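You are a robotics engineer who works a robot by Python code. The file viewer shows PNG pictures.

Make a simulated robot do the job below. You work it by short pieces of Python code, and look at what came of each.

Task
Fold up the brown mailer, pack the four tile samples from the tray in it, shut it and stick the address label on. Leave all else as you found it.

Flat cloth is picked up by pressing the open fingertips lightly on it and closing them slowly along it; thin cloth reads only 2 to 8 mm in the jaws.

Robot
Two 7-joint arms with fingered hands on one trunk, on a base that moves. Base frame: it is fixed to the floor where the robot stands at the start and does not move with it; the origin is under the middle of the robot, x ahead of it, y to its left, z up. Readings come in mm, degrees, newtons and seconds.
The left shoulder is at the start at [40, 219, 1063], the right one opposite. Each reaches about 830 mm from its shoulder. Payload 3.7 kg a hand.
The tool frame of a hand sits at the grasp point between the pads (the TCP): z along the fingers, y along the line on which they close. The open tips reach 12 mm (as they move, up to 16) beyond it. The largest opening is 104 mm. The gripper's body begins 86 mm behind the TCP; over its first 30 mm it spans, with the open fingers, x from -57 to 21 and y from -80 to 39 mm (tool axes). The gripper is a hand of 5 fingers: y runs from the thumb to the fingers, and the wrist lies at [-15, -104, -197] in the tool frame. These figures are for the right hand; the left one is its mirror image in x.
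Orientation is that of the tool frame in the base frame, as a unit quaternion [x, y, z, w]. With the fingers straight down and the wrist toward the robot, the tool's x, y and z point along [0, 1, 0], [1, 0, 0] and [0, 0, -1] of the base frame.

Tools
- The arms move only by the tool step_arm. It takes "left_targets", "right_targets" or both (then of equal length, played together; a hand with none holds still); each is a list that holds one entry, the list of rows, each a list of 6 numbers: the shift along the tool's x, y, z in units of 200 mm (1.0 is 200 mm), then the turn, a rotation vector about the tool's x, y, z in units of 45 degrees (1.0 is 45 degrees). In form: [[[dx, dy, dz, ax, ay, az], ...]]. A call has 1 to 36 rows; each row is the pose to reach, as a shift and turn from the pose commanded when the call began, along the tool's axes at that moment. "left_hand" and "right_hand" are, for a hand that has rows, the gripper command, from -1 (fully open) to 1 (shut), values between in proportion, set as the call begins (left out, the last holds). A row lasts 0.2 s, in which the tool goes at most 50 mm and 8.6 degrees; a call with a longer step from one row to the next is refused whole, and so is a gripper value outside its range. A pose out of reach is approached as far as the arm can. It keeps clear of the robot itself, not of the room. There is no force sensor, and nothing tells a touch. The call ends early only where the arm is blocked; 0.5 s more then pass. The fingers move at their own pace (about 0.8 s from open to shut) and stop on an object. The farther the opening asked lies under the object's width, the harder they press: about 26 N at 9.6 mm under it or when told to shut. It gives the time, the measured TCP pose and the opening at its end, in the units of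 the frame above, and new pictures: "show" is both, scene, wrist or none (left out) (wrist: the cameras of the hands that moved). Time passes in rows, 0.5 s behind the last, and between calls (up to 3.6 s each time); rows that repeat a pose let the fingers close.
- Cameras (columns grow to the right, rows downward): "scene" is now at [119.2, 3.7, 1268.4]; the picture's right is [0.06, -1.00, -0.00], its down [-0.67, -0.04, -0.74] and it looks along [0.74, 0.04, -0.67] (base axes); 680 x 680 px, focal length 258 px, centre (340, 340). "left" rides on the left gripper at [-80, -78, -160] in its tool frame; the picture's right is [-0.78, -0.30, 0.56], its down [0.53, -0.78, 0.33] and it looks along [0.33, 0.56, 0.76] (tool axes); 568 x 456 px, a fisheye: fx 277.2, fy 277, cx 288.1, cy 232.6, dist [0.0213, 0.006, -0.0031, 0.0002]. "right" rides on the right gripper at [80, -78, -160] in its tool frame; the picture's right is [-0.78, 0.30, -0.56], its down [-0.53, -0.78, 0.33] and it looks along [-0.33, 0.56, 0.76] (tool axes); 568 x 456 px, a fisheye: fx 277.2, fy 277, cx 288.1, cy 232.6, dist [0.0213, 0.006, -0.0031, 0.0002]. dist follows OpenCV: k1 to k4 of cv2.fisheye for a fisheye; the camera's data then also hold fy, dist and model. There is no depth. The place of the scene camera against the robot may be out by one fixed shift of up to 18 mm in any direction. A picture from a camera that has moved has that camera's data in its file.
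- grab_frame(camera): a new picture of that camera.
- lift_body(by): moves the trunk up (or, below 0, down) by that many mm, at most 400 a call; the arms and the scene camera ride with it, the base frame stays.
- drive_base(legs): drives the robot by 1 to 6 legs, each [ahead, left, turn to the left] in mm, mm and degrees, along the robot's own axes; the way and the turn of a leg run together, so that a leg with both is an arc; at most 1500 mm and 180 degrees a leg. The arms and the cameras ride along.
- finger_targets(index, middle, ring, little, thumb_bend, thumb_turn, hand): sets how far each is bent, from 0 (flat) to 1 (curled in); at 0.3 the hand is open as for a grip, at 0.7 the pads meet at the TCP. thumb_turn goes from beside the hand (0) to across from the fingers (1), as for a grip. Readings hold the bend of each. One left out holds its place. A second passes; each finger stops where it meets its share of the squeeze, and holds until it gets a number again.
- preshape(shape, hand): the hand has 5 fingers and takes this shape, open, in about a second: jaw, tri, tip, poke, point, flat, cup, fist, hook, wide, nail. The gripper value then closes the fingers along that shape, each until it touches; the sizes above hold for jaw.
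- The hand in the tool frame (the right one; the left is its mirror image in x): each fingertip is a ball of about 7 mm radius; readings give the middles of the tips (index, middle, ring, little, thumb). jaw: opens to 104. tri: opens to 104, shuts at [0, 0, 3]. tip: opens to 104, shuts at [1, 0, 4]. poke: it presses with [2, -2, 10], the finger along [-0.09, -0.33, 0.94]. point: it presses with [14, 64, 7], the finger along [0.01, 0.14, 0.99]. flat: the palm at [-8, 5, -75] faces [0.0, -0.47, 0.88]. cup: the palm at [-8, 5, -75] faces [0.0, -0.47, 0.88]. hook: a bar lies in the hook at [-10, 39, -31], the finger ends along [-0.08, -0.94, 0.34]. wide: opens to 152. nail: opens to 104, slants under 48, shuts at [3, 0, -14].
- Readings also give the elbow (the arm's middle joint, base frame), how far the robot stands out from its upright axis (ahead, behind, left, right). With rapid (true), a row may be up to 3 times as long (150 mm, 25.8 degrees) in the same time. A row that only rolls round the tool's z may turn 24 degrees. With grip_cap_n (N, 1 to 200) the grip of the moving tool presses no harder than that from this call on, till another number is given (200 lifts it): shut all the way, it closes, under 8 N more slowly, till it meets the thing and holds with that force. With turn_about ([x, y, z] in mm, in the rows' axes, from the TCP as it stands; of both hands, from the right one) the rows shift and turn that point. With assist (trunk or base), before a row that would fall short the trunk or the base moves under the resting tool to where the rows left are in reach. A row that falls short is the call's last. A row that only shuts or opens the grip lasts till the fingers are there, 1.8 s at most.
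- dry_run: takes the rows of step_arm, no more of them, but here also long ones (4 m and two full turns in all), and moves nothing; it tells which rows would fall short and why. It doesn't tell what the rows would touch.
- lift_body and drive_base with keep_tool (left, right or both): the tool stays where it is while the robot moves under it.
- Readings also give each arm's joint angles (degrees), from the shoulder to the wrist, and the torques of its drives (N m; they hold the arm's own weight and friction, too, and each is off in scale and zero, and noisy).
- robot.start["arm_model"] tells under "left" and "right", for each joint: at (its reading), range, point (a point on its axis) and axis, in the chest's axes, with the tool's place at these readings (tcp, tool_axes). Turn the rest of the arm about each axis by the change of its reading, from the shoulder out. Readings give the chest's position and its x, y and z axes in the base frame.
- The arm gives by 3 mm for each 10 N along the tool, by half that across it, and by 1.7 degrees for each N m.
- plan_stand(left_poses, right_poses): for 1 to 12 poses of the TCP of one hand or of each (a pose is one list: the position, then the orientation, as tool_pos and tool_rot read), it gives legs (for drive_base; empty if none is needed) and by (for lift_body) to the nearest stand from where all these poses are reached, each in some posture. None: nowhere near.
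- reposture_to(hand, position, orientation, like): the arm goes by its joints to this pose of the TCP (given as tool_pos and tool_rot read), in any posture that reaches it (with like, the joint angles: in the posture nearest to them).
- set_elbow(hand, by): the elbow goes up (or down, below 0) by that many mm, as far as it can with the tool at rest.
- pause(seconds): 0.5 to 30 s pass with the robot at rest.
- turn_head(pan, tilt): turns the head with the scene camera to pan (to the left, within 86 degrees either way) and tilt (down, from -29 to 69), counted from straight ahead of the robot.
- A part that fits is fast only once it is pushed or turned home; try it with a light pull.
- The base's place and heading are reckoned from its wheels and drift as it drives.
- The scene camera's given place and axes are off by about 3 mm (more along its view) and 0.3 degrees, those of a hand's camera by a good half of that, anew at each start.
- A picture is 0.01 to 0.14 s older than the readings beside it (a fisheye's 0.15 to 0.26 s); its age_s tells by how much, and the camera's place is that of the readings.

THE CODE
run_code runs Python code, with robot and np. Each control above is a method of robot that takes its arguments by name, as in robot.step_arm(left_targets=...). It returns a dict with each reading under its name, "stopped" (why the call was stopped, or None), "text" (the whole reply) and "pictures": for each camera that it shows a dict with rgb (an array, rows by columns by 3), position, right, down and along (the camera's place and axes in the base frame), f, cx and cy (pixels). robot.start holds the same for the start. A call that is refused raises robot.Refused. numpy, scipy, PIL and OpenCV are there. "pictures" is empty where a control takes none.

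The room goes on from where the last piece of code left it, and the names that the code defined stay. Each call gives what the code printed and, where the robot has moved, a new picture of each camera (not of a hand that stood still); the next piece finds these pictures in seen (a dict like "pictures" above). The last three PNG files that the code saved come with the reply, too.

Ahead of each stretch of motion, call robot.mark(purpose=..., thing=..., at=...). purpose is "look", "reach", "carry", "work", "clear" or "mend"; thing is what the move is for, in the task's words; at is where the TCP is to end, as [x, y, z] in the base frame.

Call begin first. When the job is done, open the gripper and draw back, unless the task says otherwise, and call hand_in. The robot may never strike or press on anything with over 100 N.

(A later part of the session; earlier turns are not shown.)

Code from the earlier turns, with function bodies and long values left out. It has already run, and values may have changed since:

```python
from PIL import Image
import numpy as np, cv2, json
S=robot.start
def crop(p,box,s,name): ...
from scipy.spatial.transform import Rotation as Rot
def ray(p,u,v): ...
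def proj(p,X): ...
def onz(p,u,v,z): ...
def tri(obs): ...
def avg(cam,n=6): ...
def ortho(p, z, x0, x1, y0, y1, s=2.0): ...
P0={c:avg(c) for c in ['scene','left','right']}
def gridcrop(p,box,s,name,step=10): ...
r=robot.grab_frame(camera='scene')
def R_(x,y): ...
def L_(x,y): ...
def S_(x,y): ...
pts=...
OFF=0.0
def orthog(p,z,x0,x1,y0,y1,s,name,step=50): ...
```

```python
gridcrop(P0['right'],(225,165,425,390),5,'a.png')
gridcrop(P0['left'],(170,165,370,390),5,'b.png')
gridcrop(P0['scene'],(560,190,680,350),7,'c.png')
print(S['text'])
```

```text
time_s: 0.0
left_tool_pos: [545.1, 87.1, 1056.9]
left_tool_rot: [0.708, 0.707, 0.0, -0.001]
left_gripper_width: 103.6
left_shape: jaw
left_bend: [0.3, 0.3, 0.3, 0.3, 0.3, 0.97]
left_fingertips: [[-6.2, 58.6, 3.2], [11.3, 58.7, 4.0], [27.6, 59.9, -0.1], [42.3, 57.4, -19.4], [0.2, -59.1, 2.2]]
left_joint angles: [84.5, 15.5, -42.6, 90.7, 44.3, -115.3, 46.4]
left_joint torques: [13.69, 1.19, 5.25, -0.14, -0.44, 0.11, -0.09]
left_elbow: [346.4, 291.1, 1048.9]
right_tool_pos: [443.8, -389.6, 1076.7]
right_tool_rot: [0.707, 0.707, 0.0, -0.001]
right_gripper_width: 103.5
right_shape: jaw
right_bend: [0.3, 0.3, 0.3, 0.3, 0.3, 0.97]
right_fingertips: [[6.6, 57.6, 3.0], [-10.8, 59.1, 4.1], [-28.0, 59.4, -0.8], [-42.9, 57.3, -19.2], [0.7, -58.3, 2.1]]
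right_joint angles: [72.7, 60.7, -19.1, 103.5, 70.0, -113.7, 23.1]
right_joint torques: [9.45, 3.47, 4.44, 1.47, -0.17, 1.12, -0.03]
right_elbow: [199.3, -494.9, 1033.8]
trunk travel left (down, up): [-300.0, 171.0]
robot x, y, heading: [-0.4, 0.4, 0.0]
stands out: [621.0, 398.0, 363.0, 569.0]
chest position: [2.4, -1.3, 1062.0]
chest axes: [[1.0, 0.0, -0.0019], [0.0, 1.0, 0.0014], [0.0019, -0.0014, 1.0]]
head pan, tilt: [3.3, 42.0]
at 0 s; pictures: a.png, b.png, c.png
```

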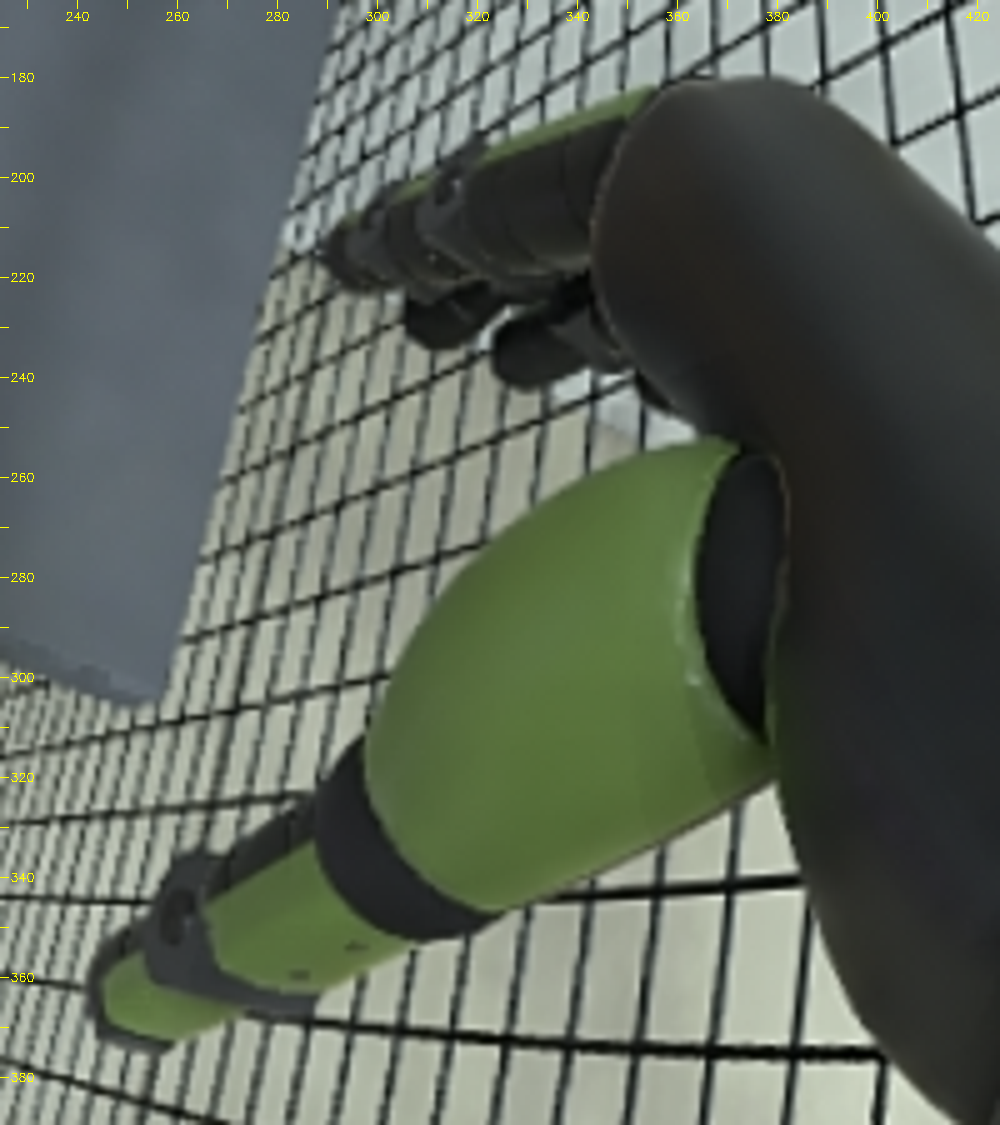

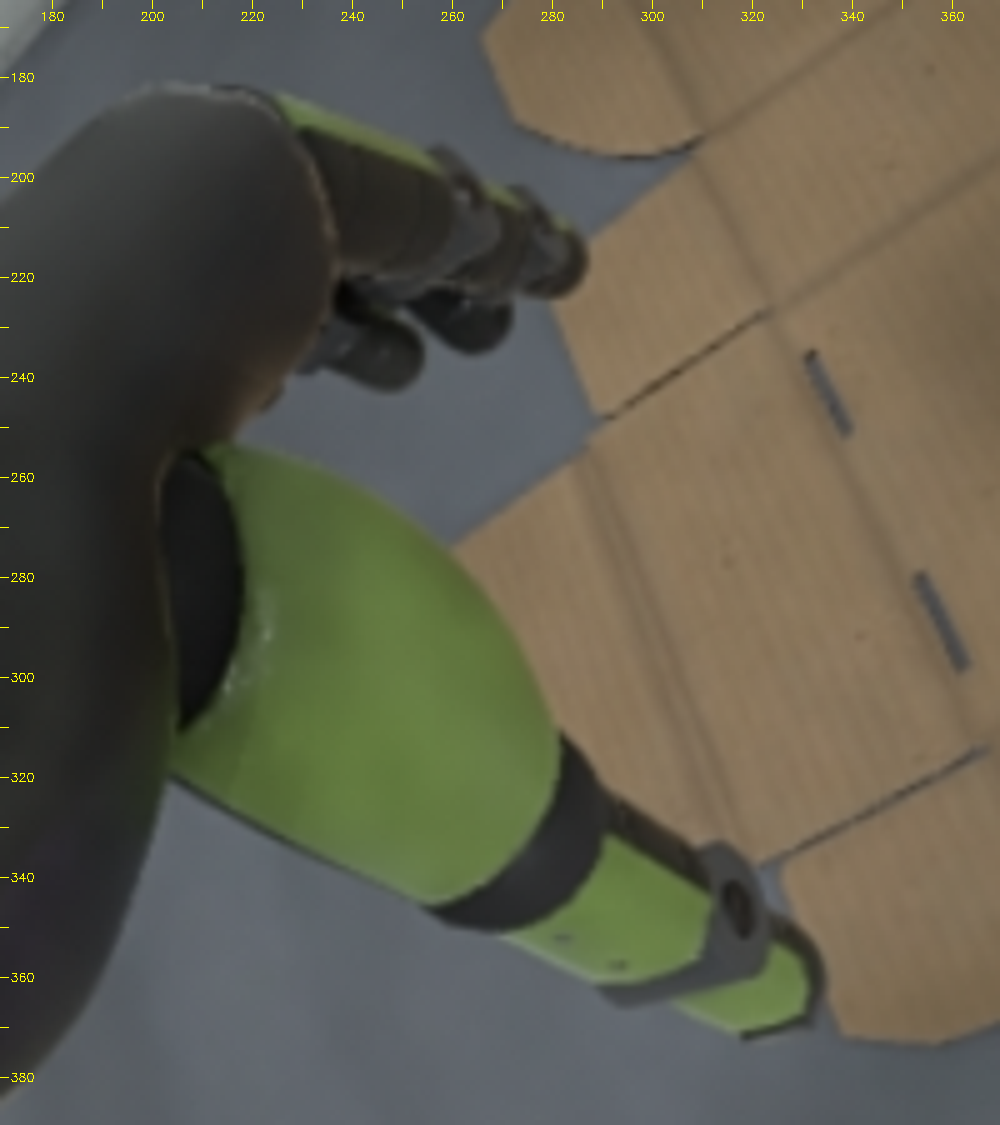

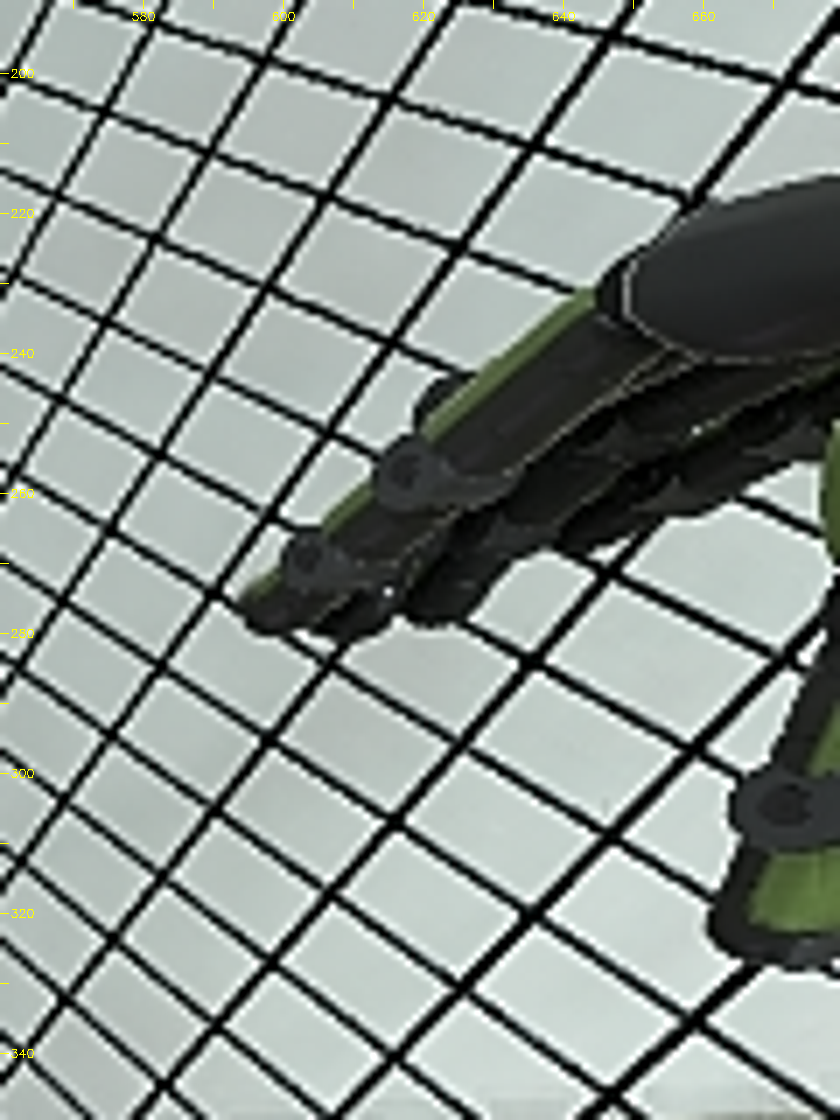

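```python
def q2R(q): return Rot.from_quat(q).as_matrix()
ST=dict(S)
def pose(h,st=None):
    st=st or ST
    return np.array(st[h+'_tool_pos'],float), q2R(st[h+'_tool_rot'])
def on_tool_plane(p,u,v,h,x,st=None):
    t,R=pose(h,st); o,d=ray(p,u,v); o=R.T@(o-t); d=R.T@d
    return o+d*(x-o[0])/d[0]
def sc(x,y): return (P0['scene'],560+x/7-.5,190+y/7-.5)
for n,(x,y),xp in [('idxPIP',(408,470),14),('idxDIP',(307,558),13),('idxtip',(268,608),6.6),('nail',(238,603),6.6),('MCP~',(650,330),8),('thIP',(785,805),9),('thtip',(780,925),0.7)]:
    print(n,on_tool_plane(*sc(x,y),'right',xp).round(1))
def rc(x,y): return (P0['right'],225+x/5-.5,165+y/5-.5)
for n,(x,y),xp in [('idxPIP',(448,185),14),('idxDIP',(378,215),13),('idxtip',(360,258),6.6),('nail',(318,255),6.6),('thIP',(176,912),9),('thtip',(145,985),0.7),('thMCP',(370,840),0),('thCMC',(740,580),0),('thnail',(130,1045),0)]:
    print(n,on_tool_plane(*rc(x,y),'right',xp).round(1))
t,R=pose('right')
for f in ST['right_fingertips']:
    print((proj(P0['right'],t+R@np.array(f))-[225,165]+.5)*5, (proj(P0['scene'],t+R@np.array(f))-[560,190]+.5)*7)
# fence foot line on the floor
for uv in [(450,388),(535,566),(480,450)]: print('fence floor',onz(P0['scene'],*uv,0).round(0))
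for uv in [(575,377),(5,410),(300,392)]: print('table edge',onz(P0['scene'],*uv,856).round(0))
for uv in [(330,554),(260,620),(425,620)]: print('base',onz(P0['scene'],*uv,250).round(0))
AM=S['arm_model']
def fk(h,q,full=False):
    m=AM[h]; T=np.eye(4); pts=[]; axs=[]
    for i in range(7):
        a=np.array(m['axis'][i]); a=a/np.linalg.norm(a); p=np.array(m['point'][i])
        pts.append(T[:3,:3]@p+T[:3,3]); axs.append(T[:3,:3]@a)
        Rr=Rot.from_rotvec(a*np.radians(q[i]-m['at'][i])).as_matrix()
        M=np.eye(4); M[:3,:3]=Rr; M[:3,3]=p-Rr@p; T=T@M
    t=T[:3,:3]@np.array(m['tcp'])+T[:3,3]; R=T[:3,:3]@np.array(m['tool_axes']).T
    return (t,R,np.array(pts),np.array(axs)) if full else (t,R)
for h in ['left','right']:
    t,R,p,a=fk(h,AM[h]['at'],True); print(h,[(R.T@(x-t)).round(0) for x in p[4:]],(R.T@a[6]).round(2), np.linalg.norm(p[3]-p[1]),np.linalg.norm(p[5]-p[3]))
    print(fk(h,[0,0,0,0,0,0,0],True)[2].round(0))
```

```text
idxPIP [ 14.   54.6 -30.7]
idxDIP [13.  62.8 -7.1]
idxtip [ 6.6 69.7  8.5]
nail [ 6.6 77.2 11.2]
MCP~ [  8.   36.7 -65.9]
thIP [  9.  -42.3 -14. ]
thtip [  0.7 -50.4   5.6]
idxPIP [ 14.   50.  -32.6]
idxDIP [ 13.   56.5 -11.9]
idxtip [ 6.6 60.   3. ]
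nail [ 6.6 69.5 20.3]
thIP [  9.  -50.9 -18.6]
thtip [  0.7 -57.8  -0.8]
thMCP [  0.  -38.9 -38.2]
thCMC [  0.  -17.5 -84.2]
thnail [  0.  -65.7  -1.2]
[355.7250839  268.91889219] [322.74926019 612.0148211 ]
[433.9967478  322.10657773] [396.8600807  615.42545591]
[527.38837495 365.57404528] [494.26860728 596.61951579]
[662.8101179  387.61854752] [642.12234341 523.4806244 ]
[133.25138001 987.02201981] [839.03333688 937.39099043]
fence floor [1124. -606.    0.]
fence floor [ 309. -710.    0.]
fence floor [ 744. -656.    0.]
table edge [ 489. -458.  856.]
table edge [349. 634. 856.]
table edge [420. 100. 856.]
base [265.  44. 250.]
base [117. 220. 250.]
base [ 142. -221.  250.]
left [array([ 145., -152.,  -55.]), array([  15., -104., -197.]), array([  15.,  -71., -153.])] [ 0.  -0.6 -0.8] 317.7968376179977 293.46756209162197
[[  38.  152.    0.]
 [  38.  221.    0.]
 [  38.  220.  -95.]
 [  59.  220. -317.]
 [  39.  220. -410.]
 [  39.  220. -610.]
 [  39.  220. -665.]]
right [array([ -87., -190.,  -32.]), array([ -15., -104., -197.]), array([ -15.,  -71., -153.])] [-0.   0.6  0.8] 317.82764196966883 293.49880749331845
[[  38. -149.    1.]
 [  38. -218.    1.]
 [  38. -218.  -94.]
 [  59. -218. -316.]
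 [  39. -218. -410.]
 [  39. -218. -609.]
 [  39. -219. -664.]]
at 0 s; pictures: none, as the robot has not moved
```

```python
from scipy.optimize import least_squares
def Rz(a): return Rot.from_euler('z',a,degrees=True).as_matrix()
def Ry(a): return Rot.from_euler('y',a,degrees=True).as_matrix()
def Rx(a): return Rot.from_euler('x',a,degrees=True).as_matrix()
RD=np.array([[0,1,0],[1,0,0],[0,0,-1.]]).T
def ori(head=0,pitch=0,roll=0):
    # head: yaw of tool y; pitch>0: fingers swing forward (along heading); roll about the heading
    return Rz(head)@Rx(roll)@Ry(-pitch)@RD
def ik(h,t,R,chest,q0=None,n=6,w=0.02):
    m=AM[h]; lo=np.array(m['range'])[:,0]; hi=np.array(m['range'])[:,1]; mid=(lo+hi)/2; half=(hi-lo)/2
    tc=np.array(t)-np.array(chest); best=None; rs=np.random.RandomState(0)
    def res(q):
        a,b=fk(h,q)
        return np.r_[(a-tc),Rot.from_matrix(b@R.T).as_rotvec()*200,w*100*((q-mid)/half)**3]
    starts=[np.array(q0 if q0 is not None else m['at'])]+[mid+half*rs.uniform(-.6,.6,7) for _ in range(n-1)]
    for s in starts:
        r=least_squares(res,np.clip(s,lo+1,hi-1),bounds=(lo,hi),max_nfev=60)
        if best is None or r.cost<best.cost-1e-3: best=r
    q=best.x; e=np.linalg.norm(best.fun[:6]); P=fk(h,q,True)[2]+chest
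    return q,e,np.min(np.minimum(q-lo,hi-q)),P[3],P[5]
def at(tip_world,R,tip_tool): return np.array(tip_world,float)-R@np.array(tip_tool,float)
ZT=854
cand={
'L hold0':('left',[647,35,ZT+10],ori(-80)),
'L hold1':('left',[582,35,ZT+10],ori(-80)),
'R under':('right',at([425,-70,833],ori(20,50),[0,-33,4]),ori(20,50)),
'R pinch':('right',[486,-70,ZT+50],ori(0,10)),
'R lift':('right',[510,-70,ZT+150],ori(0,-15)),
'L palmup':('left',at([680,80,ZT+12],ori(90,-140),[11,106,-19]),ori(90,-140)),
'L side0':('left',at([562,250,ZT+10],ori(-90,55),[0,-59,2]),ori(-90,55)),
'L side1':('left',[562,90,ZT+40],ori(-90,0)),
'R side0':('right',at([562,-280,ZT+10],ori(90,55),[0,-59,2]),ori(90,55)),
'R side1':('right',[562,-120,ZT+40],ori(90,0)),
}
for ch in [(2,0,1062),(2,0,1160),(80,0,1130),(80,0,1200)]:
    print(ch)
    for k,(h,t,R) in cand.items():
        q,e,mg,el,wr=ik(h,t,R,np.array(ch),n=3)
        print('  %-9s'%k,q.round(0),'err %.1f marg %.0f'%(e,mg),el.round(0),wr.round(0))
```

```text
(2, 0, 1062)
  L hold0   [ 85.  -0. -59.  18.  92. -79. -66.] err 0.2 marg 16 [ 357.  203. 1047.] [ 643.  140. 1061.]
  L hold1   [ 79.  19. -68.  62.  97. -73. -43.] err 0.0 marg 42 [ 342.  307. 1013.] [ 579.  140. 1061.]
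  R under   [  9.  34. -42. 137. -25. -48.  51.] err 0.0 marg 7 [  97. -382.  797.] [ 242. -153.  908.]
  R pinch   [100.  33. -97. 121.  49. -84.  92.] err 0.0 marg 23 [ 312. -375. 1108.] [ 349.  -85. 1080.]
  R lift    [115.  25. -96.  88.  93. -85.  62.] err 0.0 marg 30 [ 309. -334. 1186.] [ 460.  -85. 1222.]
  L palmup  [ 69.  12.  -3.   8. 108. -95.  81.] err 45.8 marg 6 [337. 286. 969.] [611. 347. 883.]
  L side0   [ 72.  38. -73.  36. -11.  94.  82.] err 0.0 marg 21 [289. 403. 987.] [577. 439. 941.]
  L side1   [ 83.  26. -70.  64. 106. -80. -54.] err 0.0 marg 35 [ 331.  344. 1033.] [ 577.  194. 1091.]
  R side0   [ 74.  36. -74.  24. -11. 103.  81.] err 0.1 marg 12 [ 300. -386.  993.] [ 577. -469.  941.]
  R side1   [ 83.  30. -70.  64. 108. -82. -57.] err 0.0 marg 33 [ 323. -360. 1034.] [ 577. -224. 1091.]
(2, 0, 1160)
  L hold0   [ 78.  -4. -53.   9.  88. -71. -77.] err 3.9 marg 7 [ 351.  181. 1107.] [ 638.  141. 1062.]
  L hold1   [ 68.  17. -66.  58.  90. -67. -49.] err 0.0 marg 40 [ 330.  296. 1054.] [ 579.  140. 1061.]
  R under   [  1.  34. -45. 122. -50. -35.  73.] err 0.0 marg 22 [  60. -382.  890.] [ 242. -153.  908.]
  R pinch   [ 76.  33. -91. 119.  29. -86.  89.] err 0.0 marg 25 [ 308. -375. 1095.] [ 349.  -85. 1080.]
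  R lift    [103.  27. -96.  94.  81. -80.  68.] err 0.0 marg 35 [ 324. -345. 1223.] [ 460.  -85. 1222.]
  L palmup  [ 61.  12.  -5.   8. 109. -91.  74.] err 69.2 marg 6 [ 322.  284. 1028.] [582. 343. 905.]
  L side0   [ 66.  25. -68.   8. -19. 106.  70.] err 6.0 marg 6 [ 314.  335. 1048.] [569. 438. 945.]
  L side1   [ 71.  25. -67.  63. 100. -75. -60.] err 0.0 marg 40 [ 322.  339. 1073.] [ 577.  194. 1091.]
  R side0   [ 66.  27. -69.   8. -18. 108.  69.] err 14.7 marg 6 [ 309. -347. 1051.] [ 558. -465.  950.]
  R side1   [ 71.  29. -66.  63. 101. -76. -63.] err 0.0 marg 39 [ 314. -354. 1075.] [ 577. -224. 1091.]
(80, 0, 1130)
  L hold0   [ 71.  20. -67.  65.  92. -68. -44.] err 0.0 marg 43 [ 408.  313. 1038.] [ 644.  140. 1061.]
  L hold1   [ 68.  29. -70.  86.  88. -65. -31.] err 0.0 marg 50 [ 386.  359. 1030.] [ 579.  140. 1061.]
  R under   [ -4.  41. -54. 137. -58. -47.  75.] err 0.0 marg 7 [ 114. -415.  882.] [ 242. -153.  908.]
  R pinch   [  92.   32. -104.  135.   37.  -93.  107.] err 0.0 marg 9 [ 397. -369. 1136.] [ 349.  -85. 1080.]
  R lift    [112.  32. -98. 111.  87. -82.  80.] err 0.0 marg 33 [ 380. -367. 1233.] [ 460.  -85. 1222.]
  L palmup  [  61.   13.   -6.    8.  110. -104.   72.] err 14.5 marg 6 [397. 290. 996.] [656. 354. 873.]
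  L side0   [ 56.  52. -69.  62. -11.  83.  75.] err 0.0 marg 32 [ 295.  460. 1020.] [577. 439. 941.]
  L side1   [ 69.  37. -66.  90.  98. -73. -44.] err 0.0 marg 42 [ 369.  395. 1042.] [ 577.  194. 1091.]
  R side0   [ 57.  53. -70.  56. -10.  89.  74.] err 0.0 marg 26 [ 296. -459. 1026.] [ 577. -469.  941.]
  R side1   [ 70.  42. -68.  90. 102. -72. -48.] err 0.0 marg 43 [ 356. -414. 1055.] [ 577. -224. 1091.]
(80, 0, 1200)
  L hold0   [ 63.  18. -65.  59.  88. -64. -50.] err 0.0 marg 41 [ 397.  299. 1070.] [ 644.  140. 1061.]
  L hold1   [ 59.  27. -68.  82.  83. -62. -36.] err 0.0 marg 50 [ 372.  348. 1057.] [ 579.  140. 1061.]
  R under   [ -5.  40. -58. 123. -74. -44.  93.] err 0.0 marg 21 [ 108. -410.  948.] [ 242. -153.  908.]
  R pinch   [ 10.   8. -37. 131. -16. -96.  33.] err 0.0 marg 13 [ 192. -248.  893.] [ 349.  -85. 1080.]
  R lift    [101.  32. -99. 114.  76. -80.  84.] err 0.0 marg 30 [ 393. -369. 1252.] [ 460.  -85. 1222.]
  L palmup  [  55.   13.   -9.    8.  113. -100.   67.] err 36.5 marg 6 [ 383.  289. 1039.] [628. 352. 890.]
  L side0   [ 52.  45. -71.  50. -12.  88.  67.] err 0.0 marg 27 [ 309.  433. 1061.] [577. 439. 941.]
  L side1   [ 62.  36. -68.  86.  94. -68. -49.] err 0.0 marg 47 [ 359.  390. 1081.] [ 577.  194. 1091.]
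  R side0   [ 54.  45. -72.  42. -11.  95.  66.] err 0.0 marg 20 [ 314. -428. 1065.] [ 577. -469.  941.]
  R side1   [ 61.  40. -66.  87.  97. -69. -53.] err 0.0 marg 46 [ 346. -406. 1084.] [ 577. -224. 1091.]
at 0 s; pictures: none, as the robot has not moved
```

```python
from scipy.interpolate import PchipInterpolator
from scipy.spatial.transform import Slerp
CMD={h:pose(h) for h in ['left','right']}
LOG=[]
def upd(r):
    for k,v in r.items():
        if k not in('pictures','text'): ST[k]=v
    LOG.append({k:v for k,v in r.items() if k not in('pictures','text')})
    return r
def sync(*hs):
    for h in hs or ['left','right']: CMD[h]=pose(h)
def tips(h):
    t,R=pose(h); return np.array(ST[h+'_fingertips'])@R.T+t
def ang(A,B): return np.degrees(np.linalg.norm(Rot.from_matrix(A.T@B).as_rotvec()))
def dense(start,wps,smooth=True,N=400):
    P=[start]+[(np.array(t,float),R) for t,R in wps]
    c=[0]
    for a,b in zip(P[:-1],P[1:]): c.append(c[-1]+max(np.linalg.norm(a[0]-b[0]),ang(a[1],b[1])*5,1e-3))
    c=np.array(c); s=np.linspace(0,c[-1],N)
    T=np.array([p[0] for p in P]); Q=Rot.from_matrix([p[1] for p in P]).as_quat()
    for i in range(1,len(Q)):
        if Q[i]@Q[i-1]<0: Q[i]*=-1
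    if smooth and len(P)>2:
        t=PchipInterpolator(c,T)(s); q=PchipInterpolator(c,Q)(s); Rs=Rot.from_quat(q)
    else:
        t=np.stack([np.interp(s,c,T[:,i]) for i in range(3)],1); Rs=Slerp(c,Rot.from_quat(Q))(s)
    return t,Rs
def cost(d,v,w):
    t,Rs=d; a=np.degrees((Rs[:-1].inv()*Rs[1:]).magnitude())
    return np.r_[0,np.cumsum(np.maximum(np.maximum(np.linalg.norm(np.diff(t,axis=0),axis=1)/v,a/w),1e-9))]
def sample(d,c,n):
    wv=np.ones(n)
    if n>=5: wv[0]=wv[-1]=.45; wv[1]=wv[-2]=.85
    u=np.cumsum(wv)/wv.sum()*c[-1]; u[-1]=c[-1]; u=np.minimum(u,c[-1])
    t=np.stack([np.interp(u,c,d[0][:,i]) for i in range(3)],1); Rs=Slerp(c,d[1])(u).as_matrix()
    return list(zip(t,Rs))
def plan(left=None,right=None,v=40,w=7.5,smooth=True,start=None):
    D={h:dense((start or CMD)[h],wp,smooth) for h,wp in(('left',left),('right',right)) if wp}
    C={h:cost(d,v,w) for h,d in D.items()}
    m=max(c[-1] for c in C.values()); n=int(np.ceil(m)); n=max(1,n)
    if n>=5: n=int(np.ceil(m+1.4))
    return {h:sample(D[h],C[h],n) for h in D}
def torows(h,poses,base=None):
    t0,R0=base or CMD[h]
    return [list(map(float,np.r_[R0.T@(t-t0)/200,np.degrees(Rot.from_matrix(R0.T@R).as_rotvec())/45])) for t,R in poses]
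def report(hs=('left','right')):
    for h in hs:
        t,R=pose(h); print(h,'tcp',t.round(1),'err',(t-CMD[h][0]).round(1),'%.1f deg'%ang(R,CMD[h][1]),'w',ST[h+'_gripper_width'],'q',np.round(ST[h+'_joint angles']).astype(int).tolist(),'elb',np.round(ST[h+'_elbow']))
        print('   tips tool',ST[h+'_fingertips'],'tq',ST[h+'_joint torques'])
def run(pl,lh=None,rh=None,show='none',quiet=False,**kw):
    n=len(next(iter(pl.values()))); i=0; r=None
    while i<n:
        j=min(n,i+36)
        # keep each call's turn well under a half turn
        for h in pl:
            for k in range(i,j):
                if ang(CMD[h][1],pl[h][k][1])>165: j=k; break
        a={h+'_targets':[torows(h,pl[h][i:j])] for h in pl}
        if lh is not None and i==0: a['left_hand']=lh
        if rh is not None and i==0: a['right_hand']=rh
        r=upd(robot.step_arm(show=show if j==n else 'none',**a,**kw))
        if r['stopped']:
            print('STOPPED',r['stopped']); print(r['text'][:600]); 
            for h in pl: print(h,'wanted',pl[h][j-1][0].round(1)); sync(h)
            break
        for h in pl: CMD[h]=pl[h][j-1]
        i=j
    if not quiet: report(list(pl))
    return r
def dry(pl):
    n=len(next(iter(pl.values()))); idx=np.unique(np.linspace(0,n-1,min(n,36)).round().astype(int))
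    r=robot.dry_run(**{h+'_targets':[torows(h,[pl[h][i] for i in idx])] for h in pl}); print(n,'rows;',r['text'][:700]); return r
def gv(wd): return float(np.clip(1-2*wd/104,-1,1))
# rough capsule model of a hand (right-hand coordinates)
MCP=np.array([[8,30,-68],[-10,30,-72],[-27,28,-70],[-43,24,-72.]])
def jawtips(wd):
    k=wd/104; o=np.array([[6,59,3],[-11,59,4],[-28,60,0],[-43,57,-19],[0,-60,2.]]); s=np.array([[6,7,4],[-11,7,4],[-27,8,0],[-42,10,-12],[0,-8,3.]])
    T=s+(o-s)*k; T[:,2]+=4*4*k*(1-k); return T
def caps(h,t,R,T=None):
    sx=np.array([1 if h=='right' else -1,1,1.])
    T=np.array(ST[h+'_fingertips'])*sx if T is None else np.array(T,float)
    C=[]
    for i in range(4):
        d=T[i]-MCP[i]; L=np.linalg.norm(d); Lf=[82,86,82,66][i]; nrm=np.array([0,d[2],-d[1]])/L
        pip=MCP[i]+d*.52+nrm*np.sqrt(max(Lf**2-L**2,0))*.42
        C+=[('f%d'%i,pip,T[i],7.5),('p%d'%i,MCP[i],pip,9.5),('palm',MCP[i]+[0,-5,-8],np.array([-15+(MCP[i][0]+15)*.6,-40,-112]),14)]
    cm=np.array([0,-17,-84.]); d=T[4]-cm; L=np.linalg.norm(d); nrm=np.array([0,-d[2],d[1]])/L
    m=cm+d*.55+nrm*np.sqrt(max(96**2-L**2,0))*.35
    C+=[('th',m,T[4],8),('thenar',cm,cm+(m-cm)*.7,17),('wrist',np.array([-15,-58,-136.]),np.array([-15,-104,-197.]),38),('cam',np.array([84,-85,-170.]),np.array([88,-92,-179.]),27),('brk',np.array([84,-85,-170.]),np.array([10,-75,-158.]),12)]
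    return [(n,t+R@(a*sx),t+R@(b*sx),r) for n,a,b,r in C]
def cpts(C,k=7):
    P=[];Rr=[];Nn=[]
    for n,a,b,r in C:
        for s in np.linspace(0,1,k): P.append(a+(b-a)*s); Rr.append(r); Nn.append(n)
    return np.array(P),np.array(Rr),Nn
def hdist(A,B):
    P,r,n=cpts(A); Q,s,m=cpts(B); D=np.linalg.norm(P[:,None]-Q[None],axis=2)-r[:,None]-s[None]
    i,j=np.unravel_index(D.argmin(),D.shape); return round(float(D[i,j]),1),n[i],m[j]
def overlay(p,Cs,name,box=None,s=2):
    im=cv2.resize(p['rgb'],None,fx=s,fy=s,interpolation=cv2.INTER_CUBIC)
    P,r,n=cpts(Cs,3)
    for x,rr in zip(P,r):
        uv=(proj(p,x)+.5)*s; dd=np.linalg.norm(x-p['position'])
        if dd>rr+30: cv2.circle(im,tuple(int(a) for a in uv),int(rr/dd*p['f']*s),(255,0,0),1)
    if box: im=im[box[1]*s:box[3]*s,box[0]*s:box[2]*s]
    Image.fromarray(im).save(name)
overlay(P0['right'],caps('right',*pose('right')),'a.png')
RLh=ori(-80); RRu=ori(25,50)
pl=plan(left=[([640,38,930],RLh),([647,35,895],RLh)],right=[([380,-200,1000],ori(20,30)),(at([385,-90,870],RRu,[0,-34,6]),RRu)])
dry(pl)
print(min(hdist(caps('left',*a),caps('right',*b)) for a,b in zip(pl['left'],pl['right'])))
```

```text
14 rows; right hand would fall short: row 7, 8, 9, 10, 11, 12, 13, 14 (row 7: joint 4 at its end (1 is at the shoulder); short by 20.0 mm and 3.0 degrees; the last pose is in reach with the trunk moved by 50.0 mm; with assist the robot looks for a place from which the rows are in reach)
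left fingertips at the last pose, as now bent (base frame): [[651.0, -22.0, 893.0], [667.0, -20.0, 892.0], [684.0, -18.0, 897.0], [699.0, -12.0, 916.0], [636.0, 95.0, 894.0]]
right fingertips at the last pose, as now bent (base frame): [[433.0, -60.0, 944.0], [441.0, -75.0, 944.0], [445.0, -92.0, 947.0], [437.0, -112.0, 957.0], [366.0, -98.0, 855.0]]
(197.5, 'p0', 'f1')
at 0 s; pictures: scene, a.png
```

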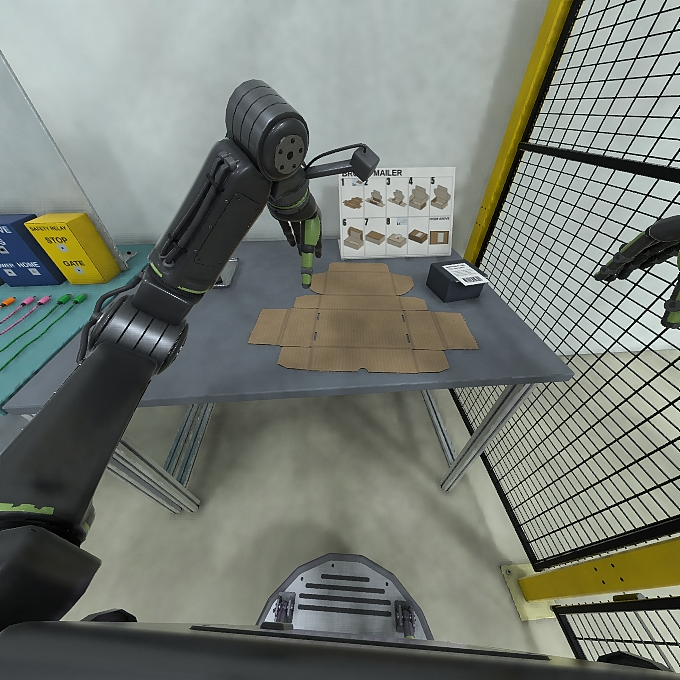

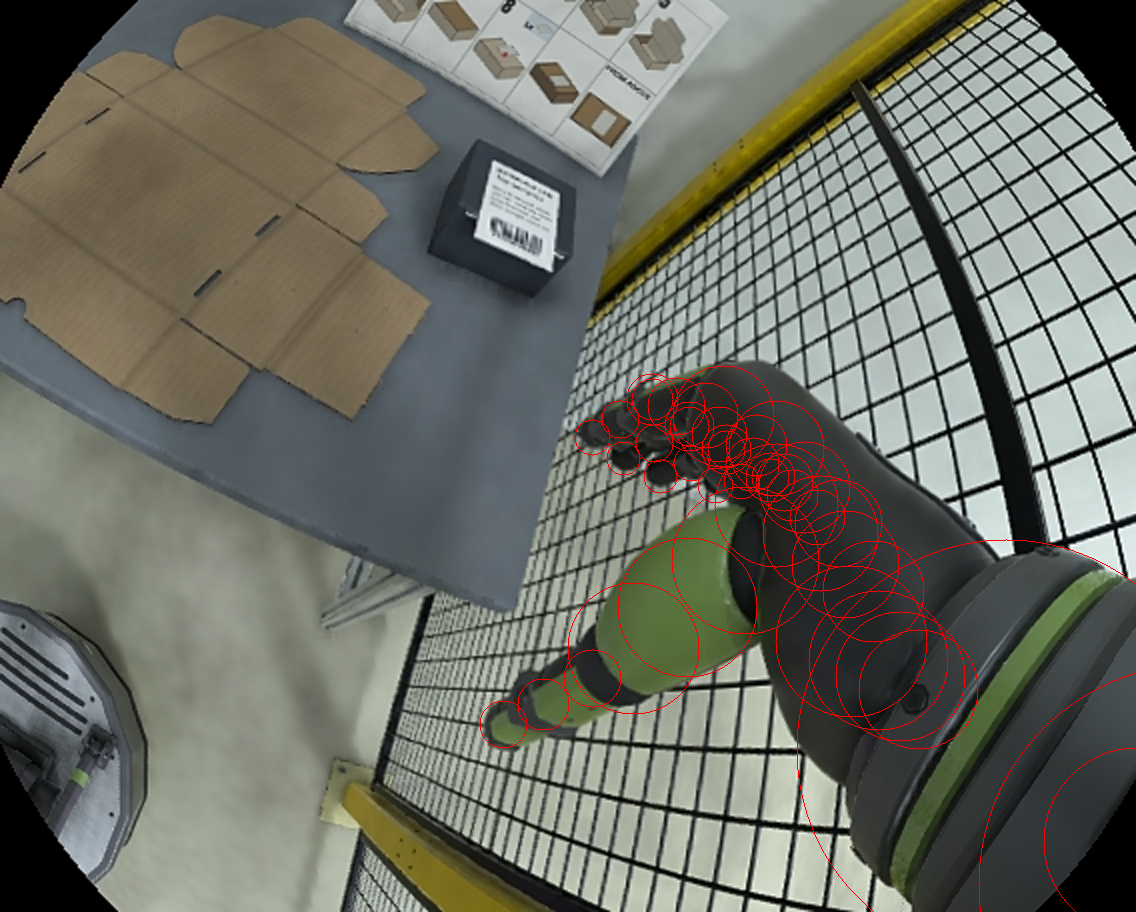

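```python
robot.mark(purpose='reach',thing='brown mailer',at=[647,35,890])
r=upd(robot.lift_body(by=80)); sync(); report(); print(ST['chest position'])
TH56=jawtips(56)[4]; print(TH56)
RRu=ori(25,50)
pl=plan(left=[([640,38,935],RLh),([647,35,890],RLh)],right=[([460,-220,1020],ori(18,32)),(at([420,-78,890],RRu,TH56),RRu),(at([418,-74,850],RRu,TH56),RRu)])
dry(pl)
```

```text
left tcp [ 545.8   86.9 1136.2] err [0. 0. 0.] 0.0 deg w 103.6 q [84, 16, -43, 91, 44, -115, 47] elb [ 349.  292. 1129.]
   tips tool [[-6.2, 58.6, 3.2], [11.3, 58.7, 4.0], [27.6, 59.9, -0.1], [42.3, 57.4, -19.4], [0.2, -59.1, 2.2]] tq [14.06, 0.52, 5.41, -0.49, -0.36, 0.03, -0.14]
right tcp [ 444.1 -390.6 1157.9] err [0. 0. 0.] 0.0 deg w 103.5 q [73, 61, -19, 104, 70, -114, 23] elb [ 199. -492. 1113.]
   tips tool [[6.6, 57.6, 3.0], [-10.8, 59.1, 4.1], [-28.0, 59.4, -0.8], [-42.9, 57.3, -19.2], [0.7, -58.3, 2.1]] tq [9.55, 2.92, 4.57, 0.54, -0.19, 1.07, 0.01]
[3.6, -1.8, 1141.9]
[  0.         -36.           6.43786982]
15 rows; every row is in reach
left fingertips at the last pose, as now bent (base frame): [[650.0, -21.0, 889.0], [667.0, -19.0, 888.0], [684.0, -17.0, 892.0], [698.0, -12.0, 911.0], [636.0, 95.0, 890.0]]
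right fingertips at the last pose, as now bent (base frame): [[466.0, -43.0, 925.0], [475.0, -58.0, 925.0], [479.0, -74.0, 927.0], [471.0, -95.0, 938.0], [400.0, -80.0, 836.0]]
at 2 s; pictures: scene, right, left
```

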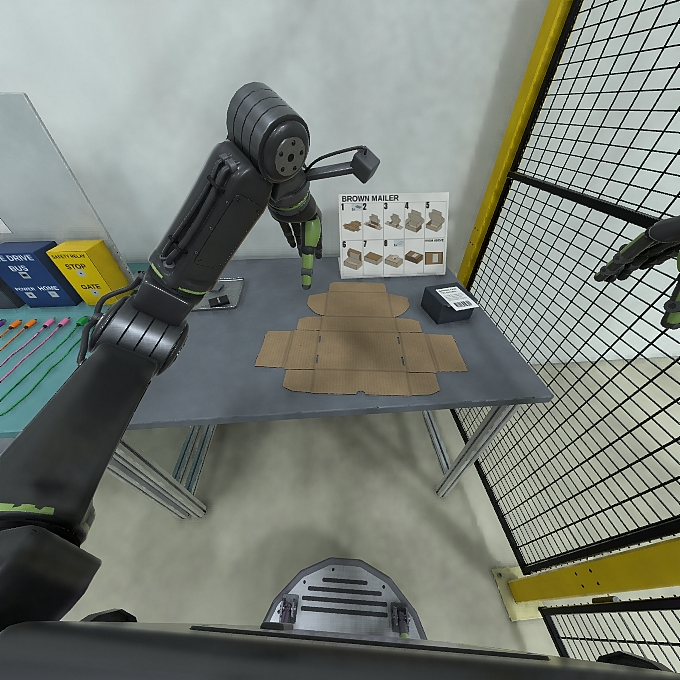

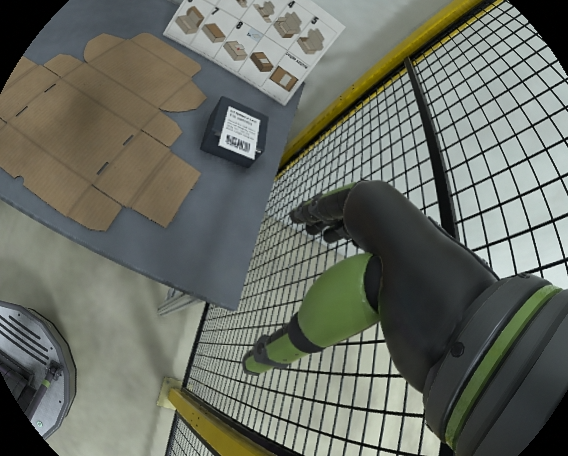

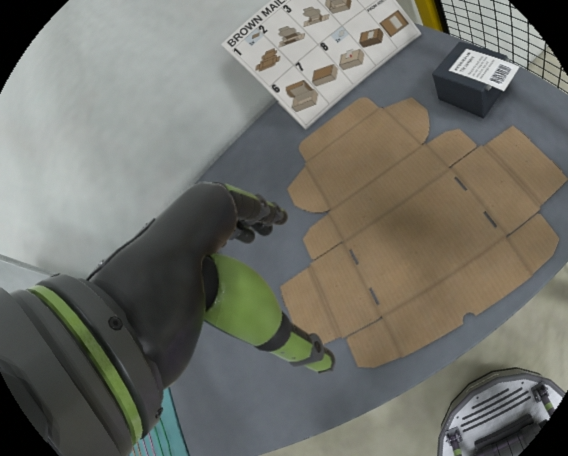

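```python
P1={c:avg(c,4) for c in ['scene','left','right']}
robot.mark(purpose='reach',thing='brown mailer',at=[647,35,890])
r=run(pl,rh=gv(56))
print(tips('left').round(1),tips('right').round(1),ST['chest position'])
P2={c:avg(c,4) for c in ['scene','left','right']}
orthog(P2['left'],854,420,850,-320,280,2,'a.png')
orthog(P2['right'],854,400,800,-320,280,2,'b.png')
```

```text
left tcp [647.3  35.8 891. ] err [0.3 0.8 1. ] 0.2 deg w 103.6 q [79, -2, -44, 17, 77, -77, -70] elb [ 352.  195. 1099.]
   tips tool [[-6.2, 58.6, 3.2], [11.3, 58.7, 4.0], [27.6, 59.9, -0.1], [42.3, 57.4, -19.4], [0.2, -59.1, 2.2]] tq [16.87, 0.52, 2.41, 3.26, 0.78, -0.2, -0.07]
right tcp [433.  -64.  882.3] err [-1.5  2.3  0.6] 0.1 deg w 54.6 q [-9, 23, -27, 130, -13, -26, 28] elb [  10. -340.  850.]
   tips tool [[6.4, 35.2, 3.8], [-11.6, 35.7, 3.9], [-27.5, 35.8, 0.3], [-42.1, 37.7, -12.5], [-0.5, -36.0, 3.4]] tq [4.41, 1.48, 1.76, 9.2, -0.11, 1.45, -0.05]
[[651.6 -23.  887.8]
 [668.8 -20.  887. ]
 [685.1 -18.3 891.1]
 [699.1 -13.2 910.4]
 [637.   94.  888.8]] [[453.5 -47.4 906.8]
 [461.4 -63.5 907.1]
 [465.7 -79.1 909.5]
 [464.1 -95.9 919.2]
 [414.6 -73.2 852.6]] [2.7, -0.3, 1143.8]
at 6 s; pictures: scene, right, left, a.png, b.png
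```

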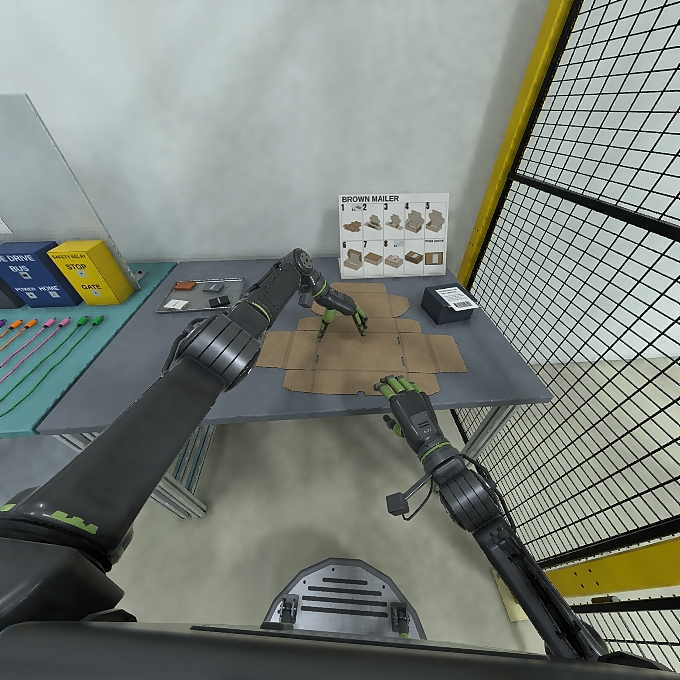

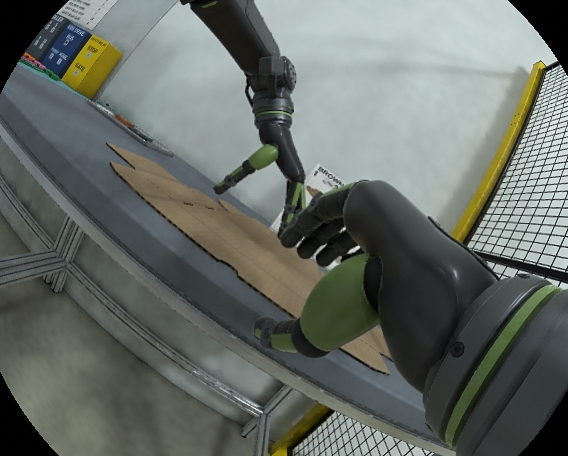

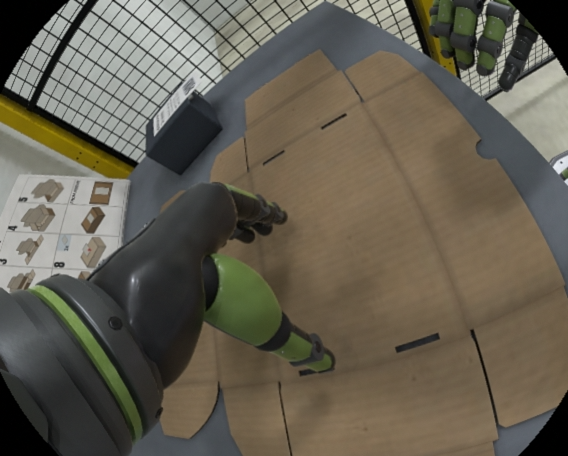

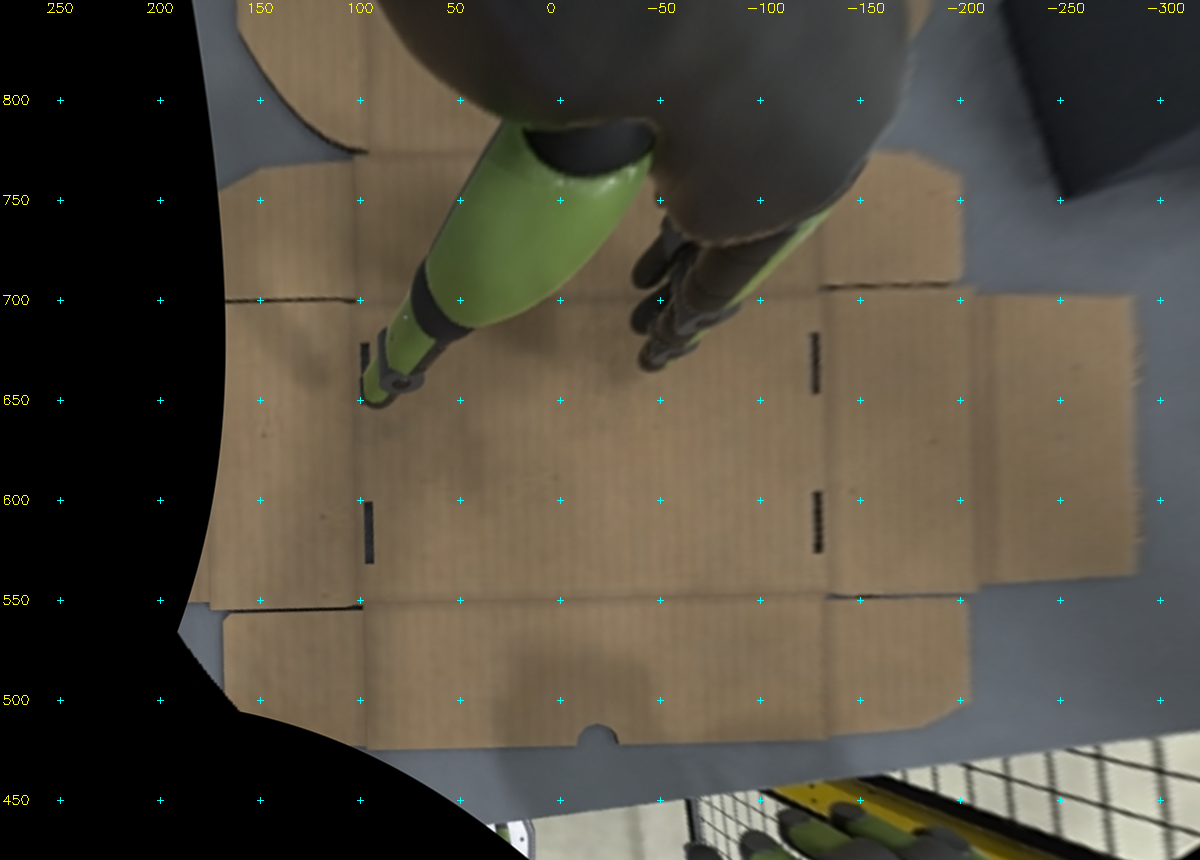

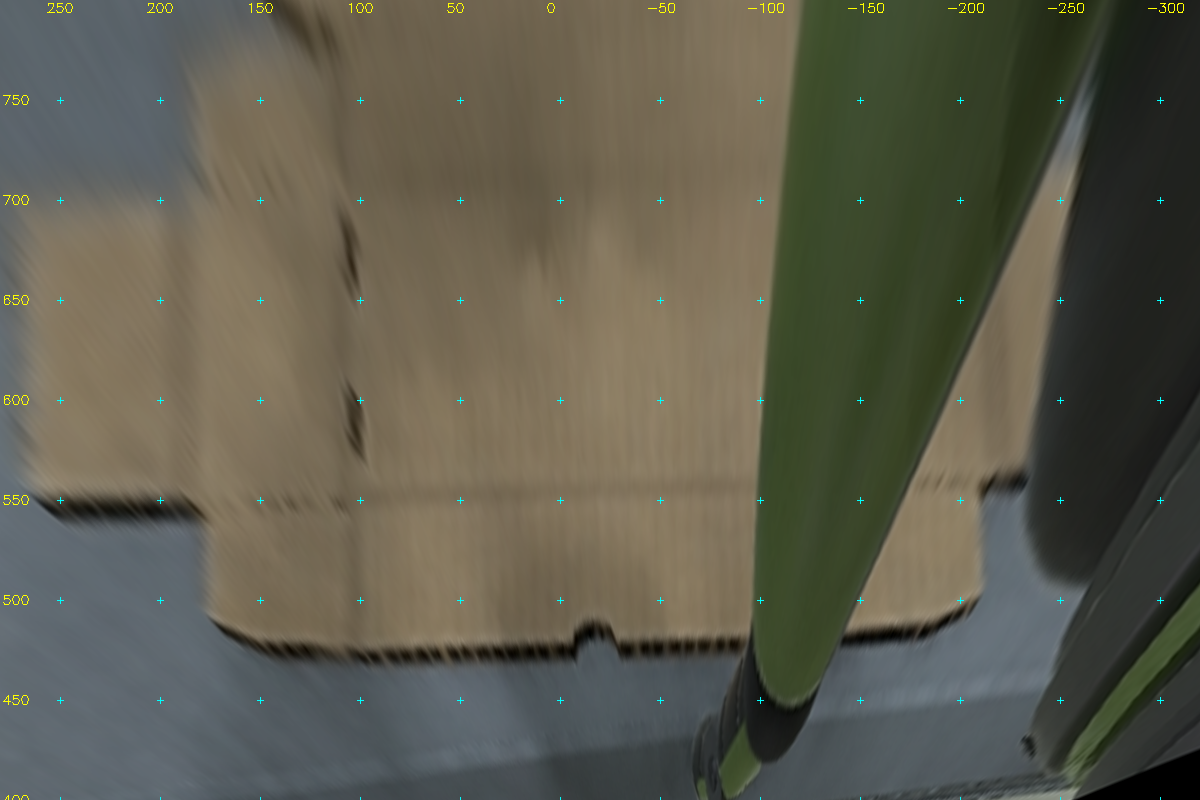

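```python
gridcrop(P2['right'],(190,120,400,380),4,'a.png')
gridcrop(P2['scene'],(145,265,265,325),9,'b.png')
print(P2['right']['position'])
```

```text
[242.9 -65.2 926. ]
at 6 s; pictures: a.png, b.png
```

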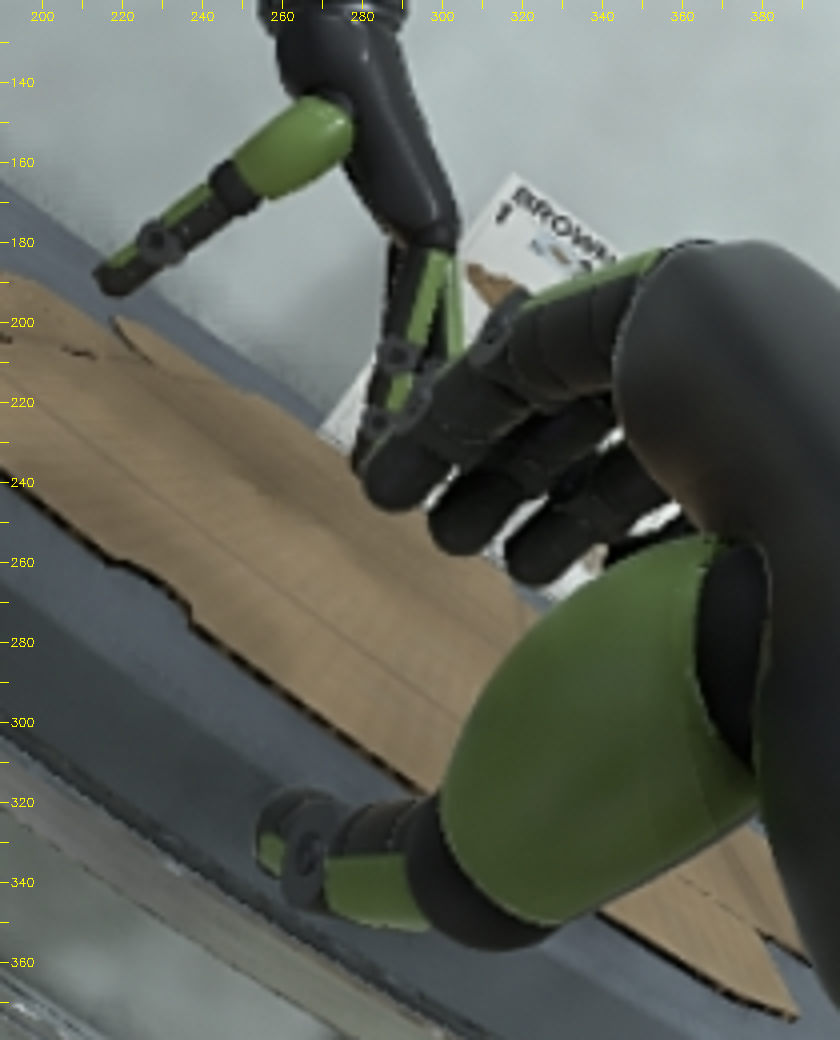

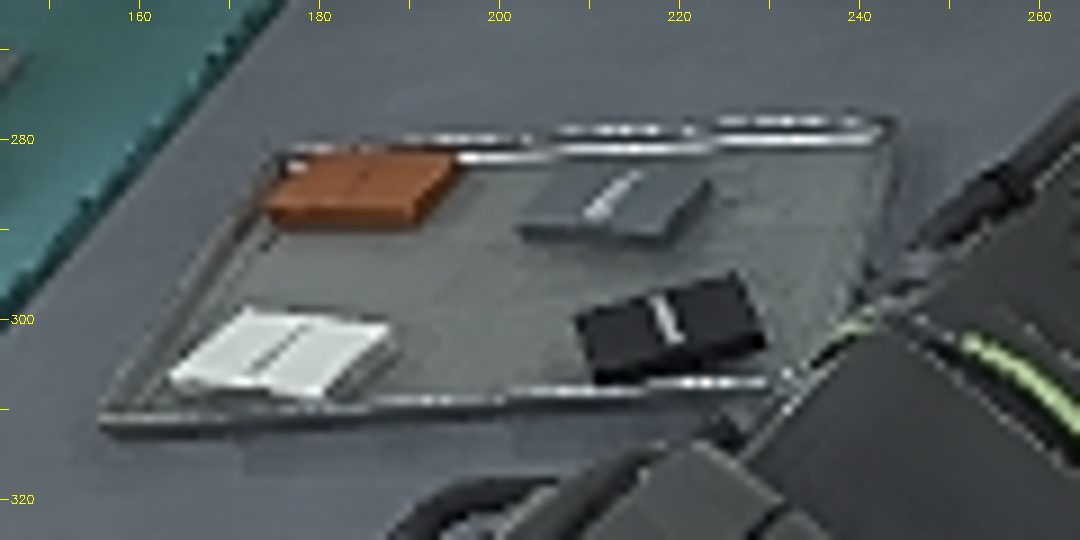

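```python
sync('right')
THR=np.array(ST['right_fingertips'][4])
robot.mark(purpose='reach',thing='brown mailer',at=[647,33,862])
pl=plan(left=[([647,33,862],RLh)],right=[(at([420,-73,828],RRu,THR),RRu)],v=8)
r=run(pl)
print(tips('left').round(1),tips('right').round(1),ST['left_bend'])
```

```text
left tcp [646.2  33.6 864. ] err [-0.8  0.6  2. ] 0.4 deg w 103.2 q [79, -4, -43, 10, 77, -74, -76] elb [ 353.  185. 1101.]
   tips tool [[-6.2, 58.6, 3.2], [10.7, 57.8, 3.7], [27.6, 59.9, -0.1], [42.3, 57.4, -19.4], [0.2, -59.1, 2.2]] tq [15.44, -0.7, 1.88, 2.19, 0.63, -0.28, -0.16]
right tcp [438.3 -64.9 857.9] err [-0.1 -1.   0.1] 0.1 deg w 54.6 q [-10, 22, -26, 125, -14, -20, 28] elb [   8. -330.  852.]
   tips tool [[6.4, 35.2, 3.8], [-11.6, 35.7, 3.9], [-27.5, 35.8, 0.3], [-42.1, 37.7, -12.5], [-0.5, -36.0, 3.4]] tq [3.9, 1.21, 1.95, 9.18, -0.14, 1.58, 0.03]
[[650.6 -25.2 860.9]
 [667.1 -21.4 860.4]
 [684.1 -20.4 864.3]
 [698.1 -15.3 883.6]
 [635.8  91.8 861.7]] [[458.8 -48.3 882.4]
 [466.7 -64.4 882.7]
 [471.  -80.  885.1]
 [469.4 -96.8 894.8]
 [419.9 -74.1 828.2]] [0.3, 0.31, 0.3, 0.3, 0.3, 0.97]
at 7 s; pictures: scene, right, left
```

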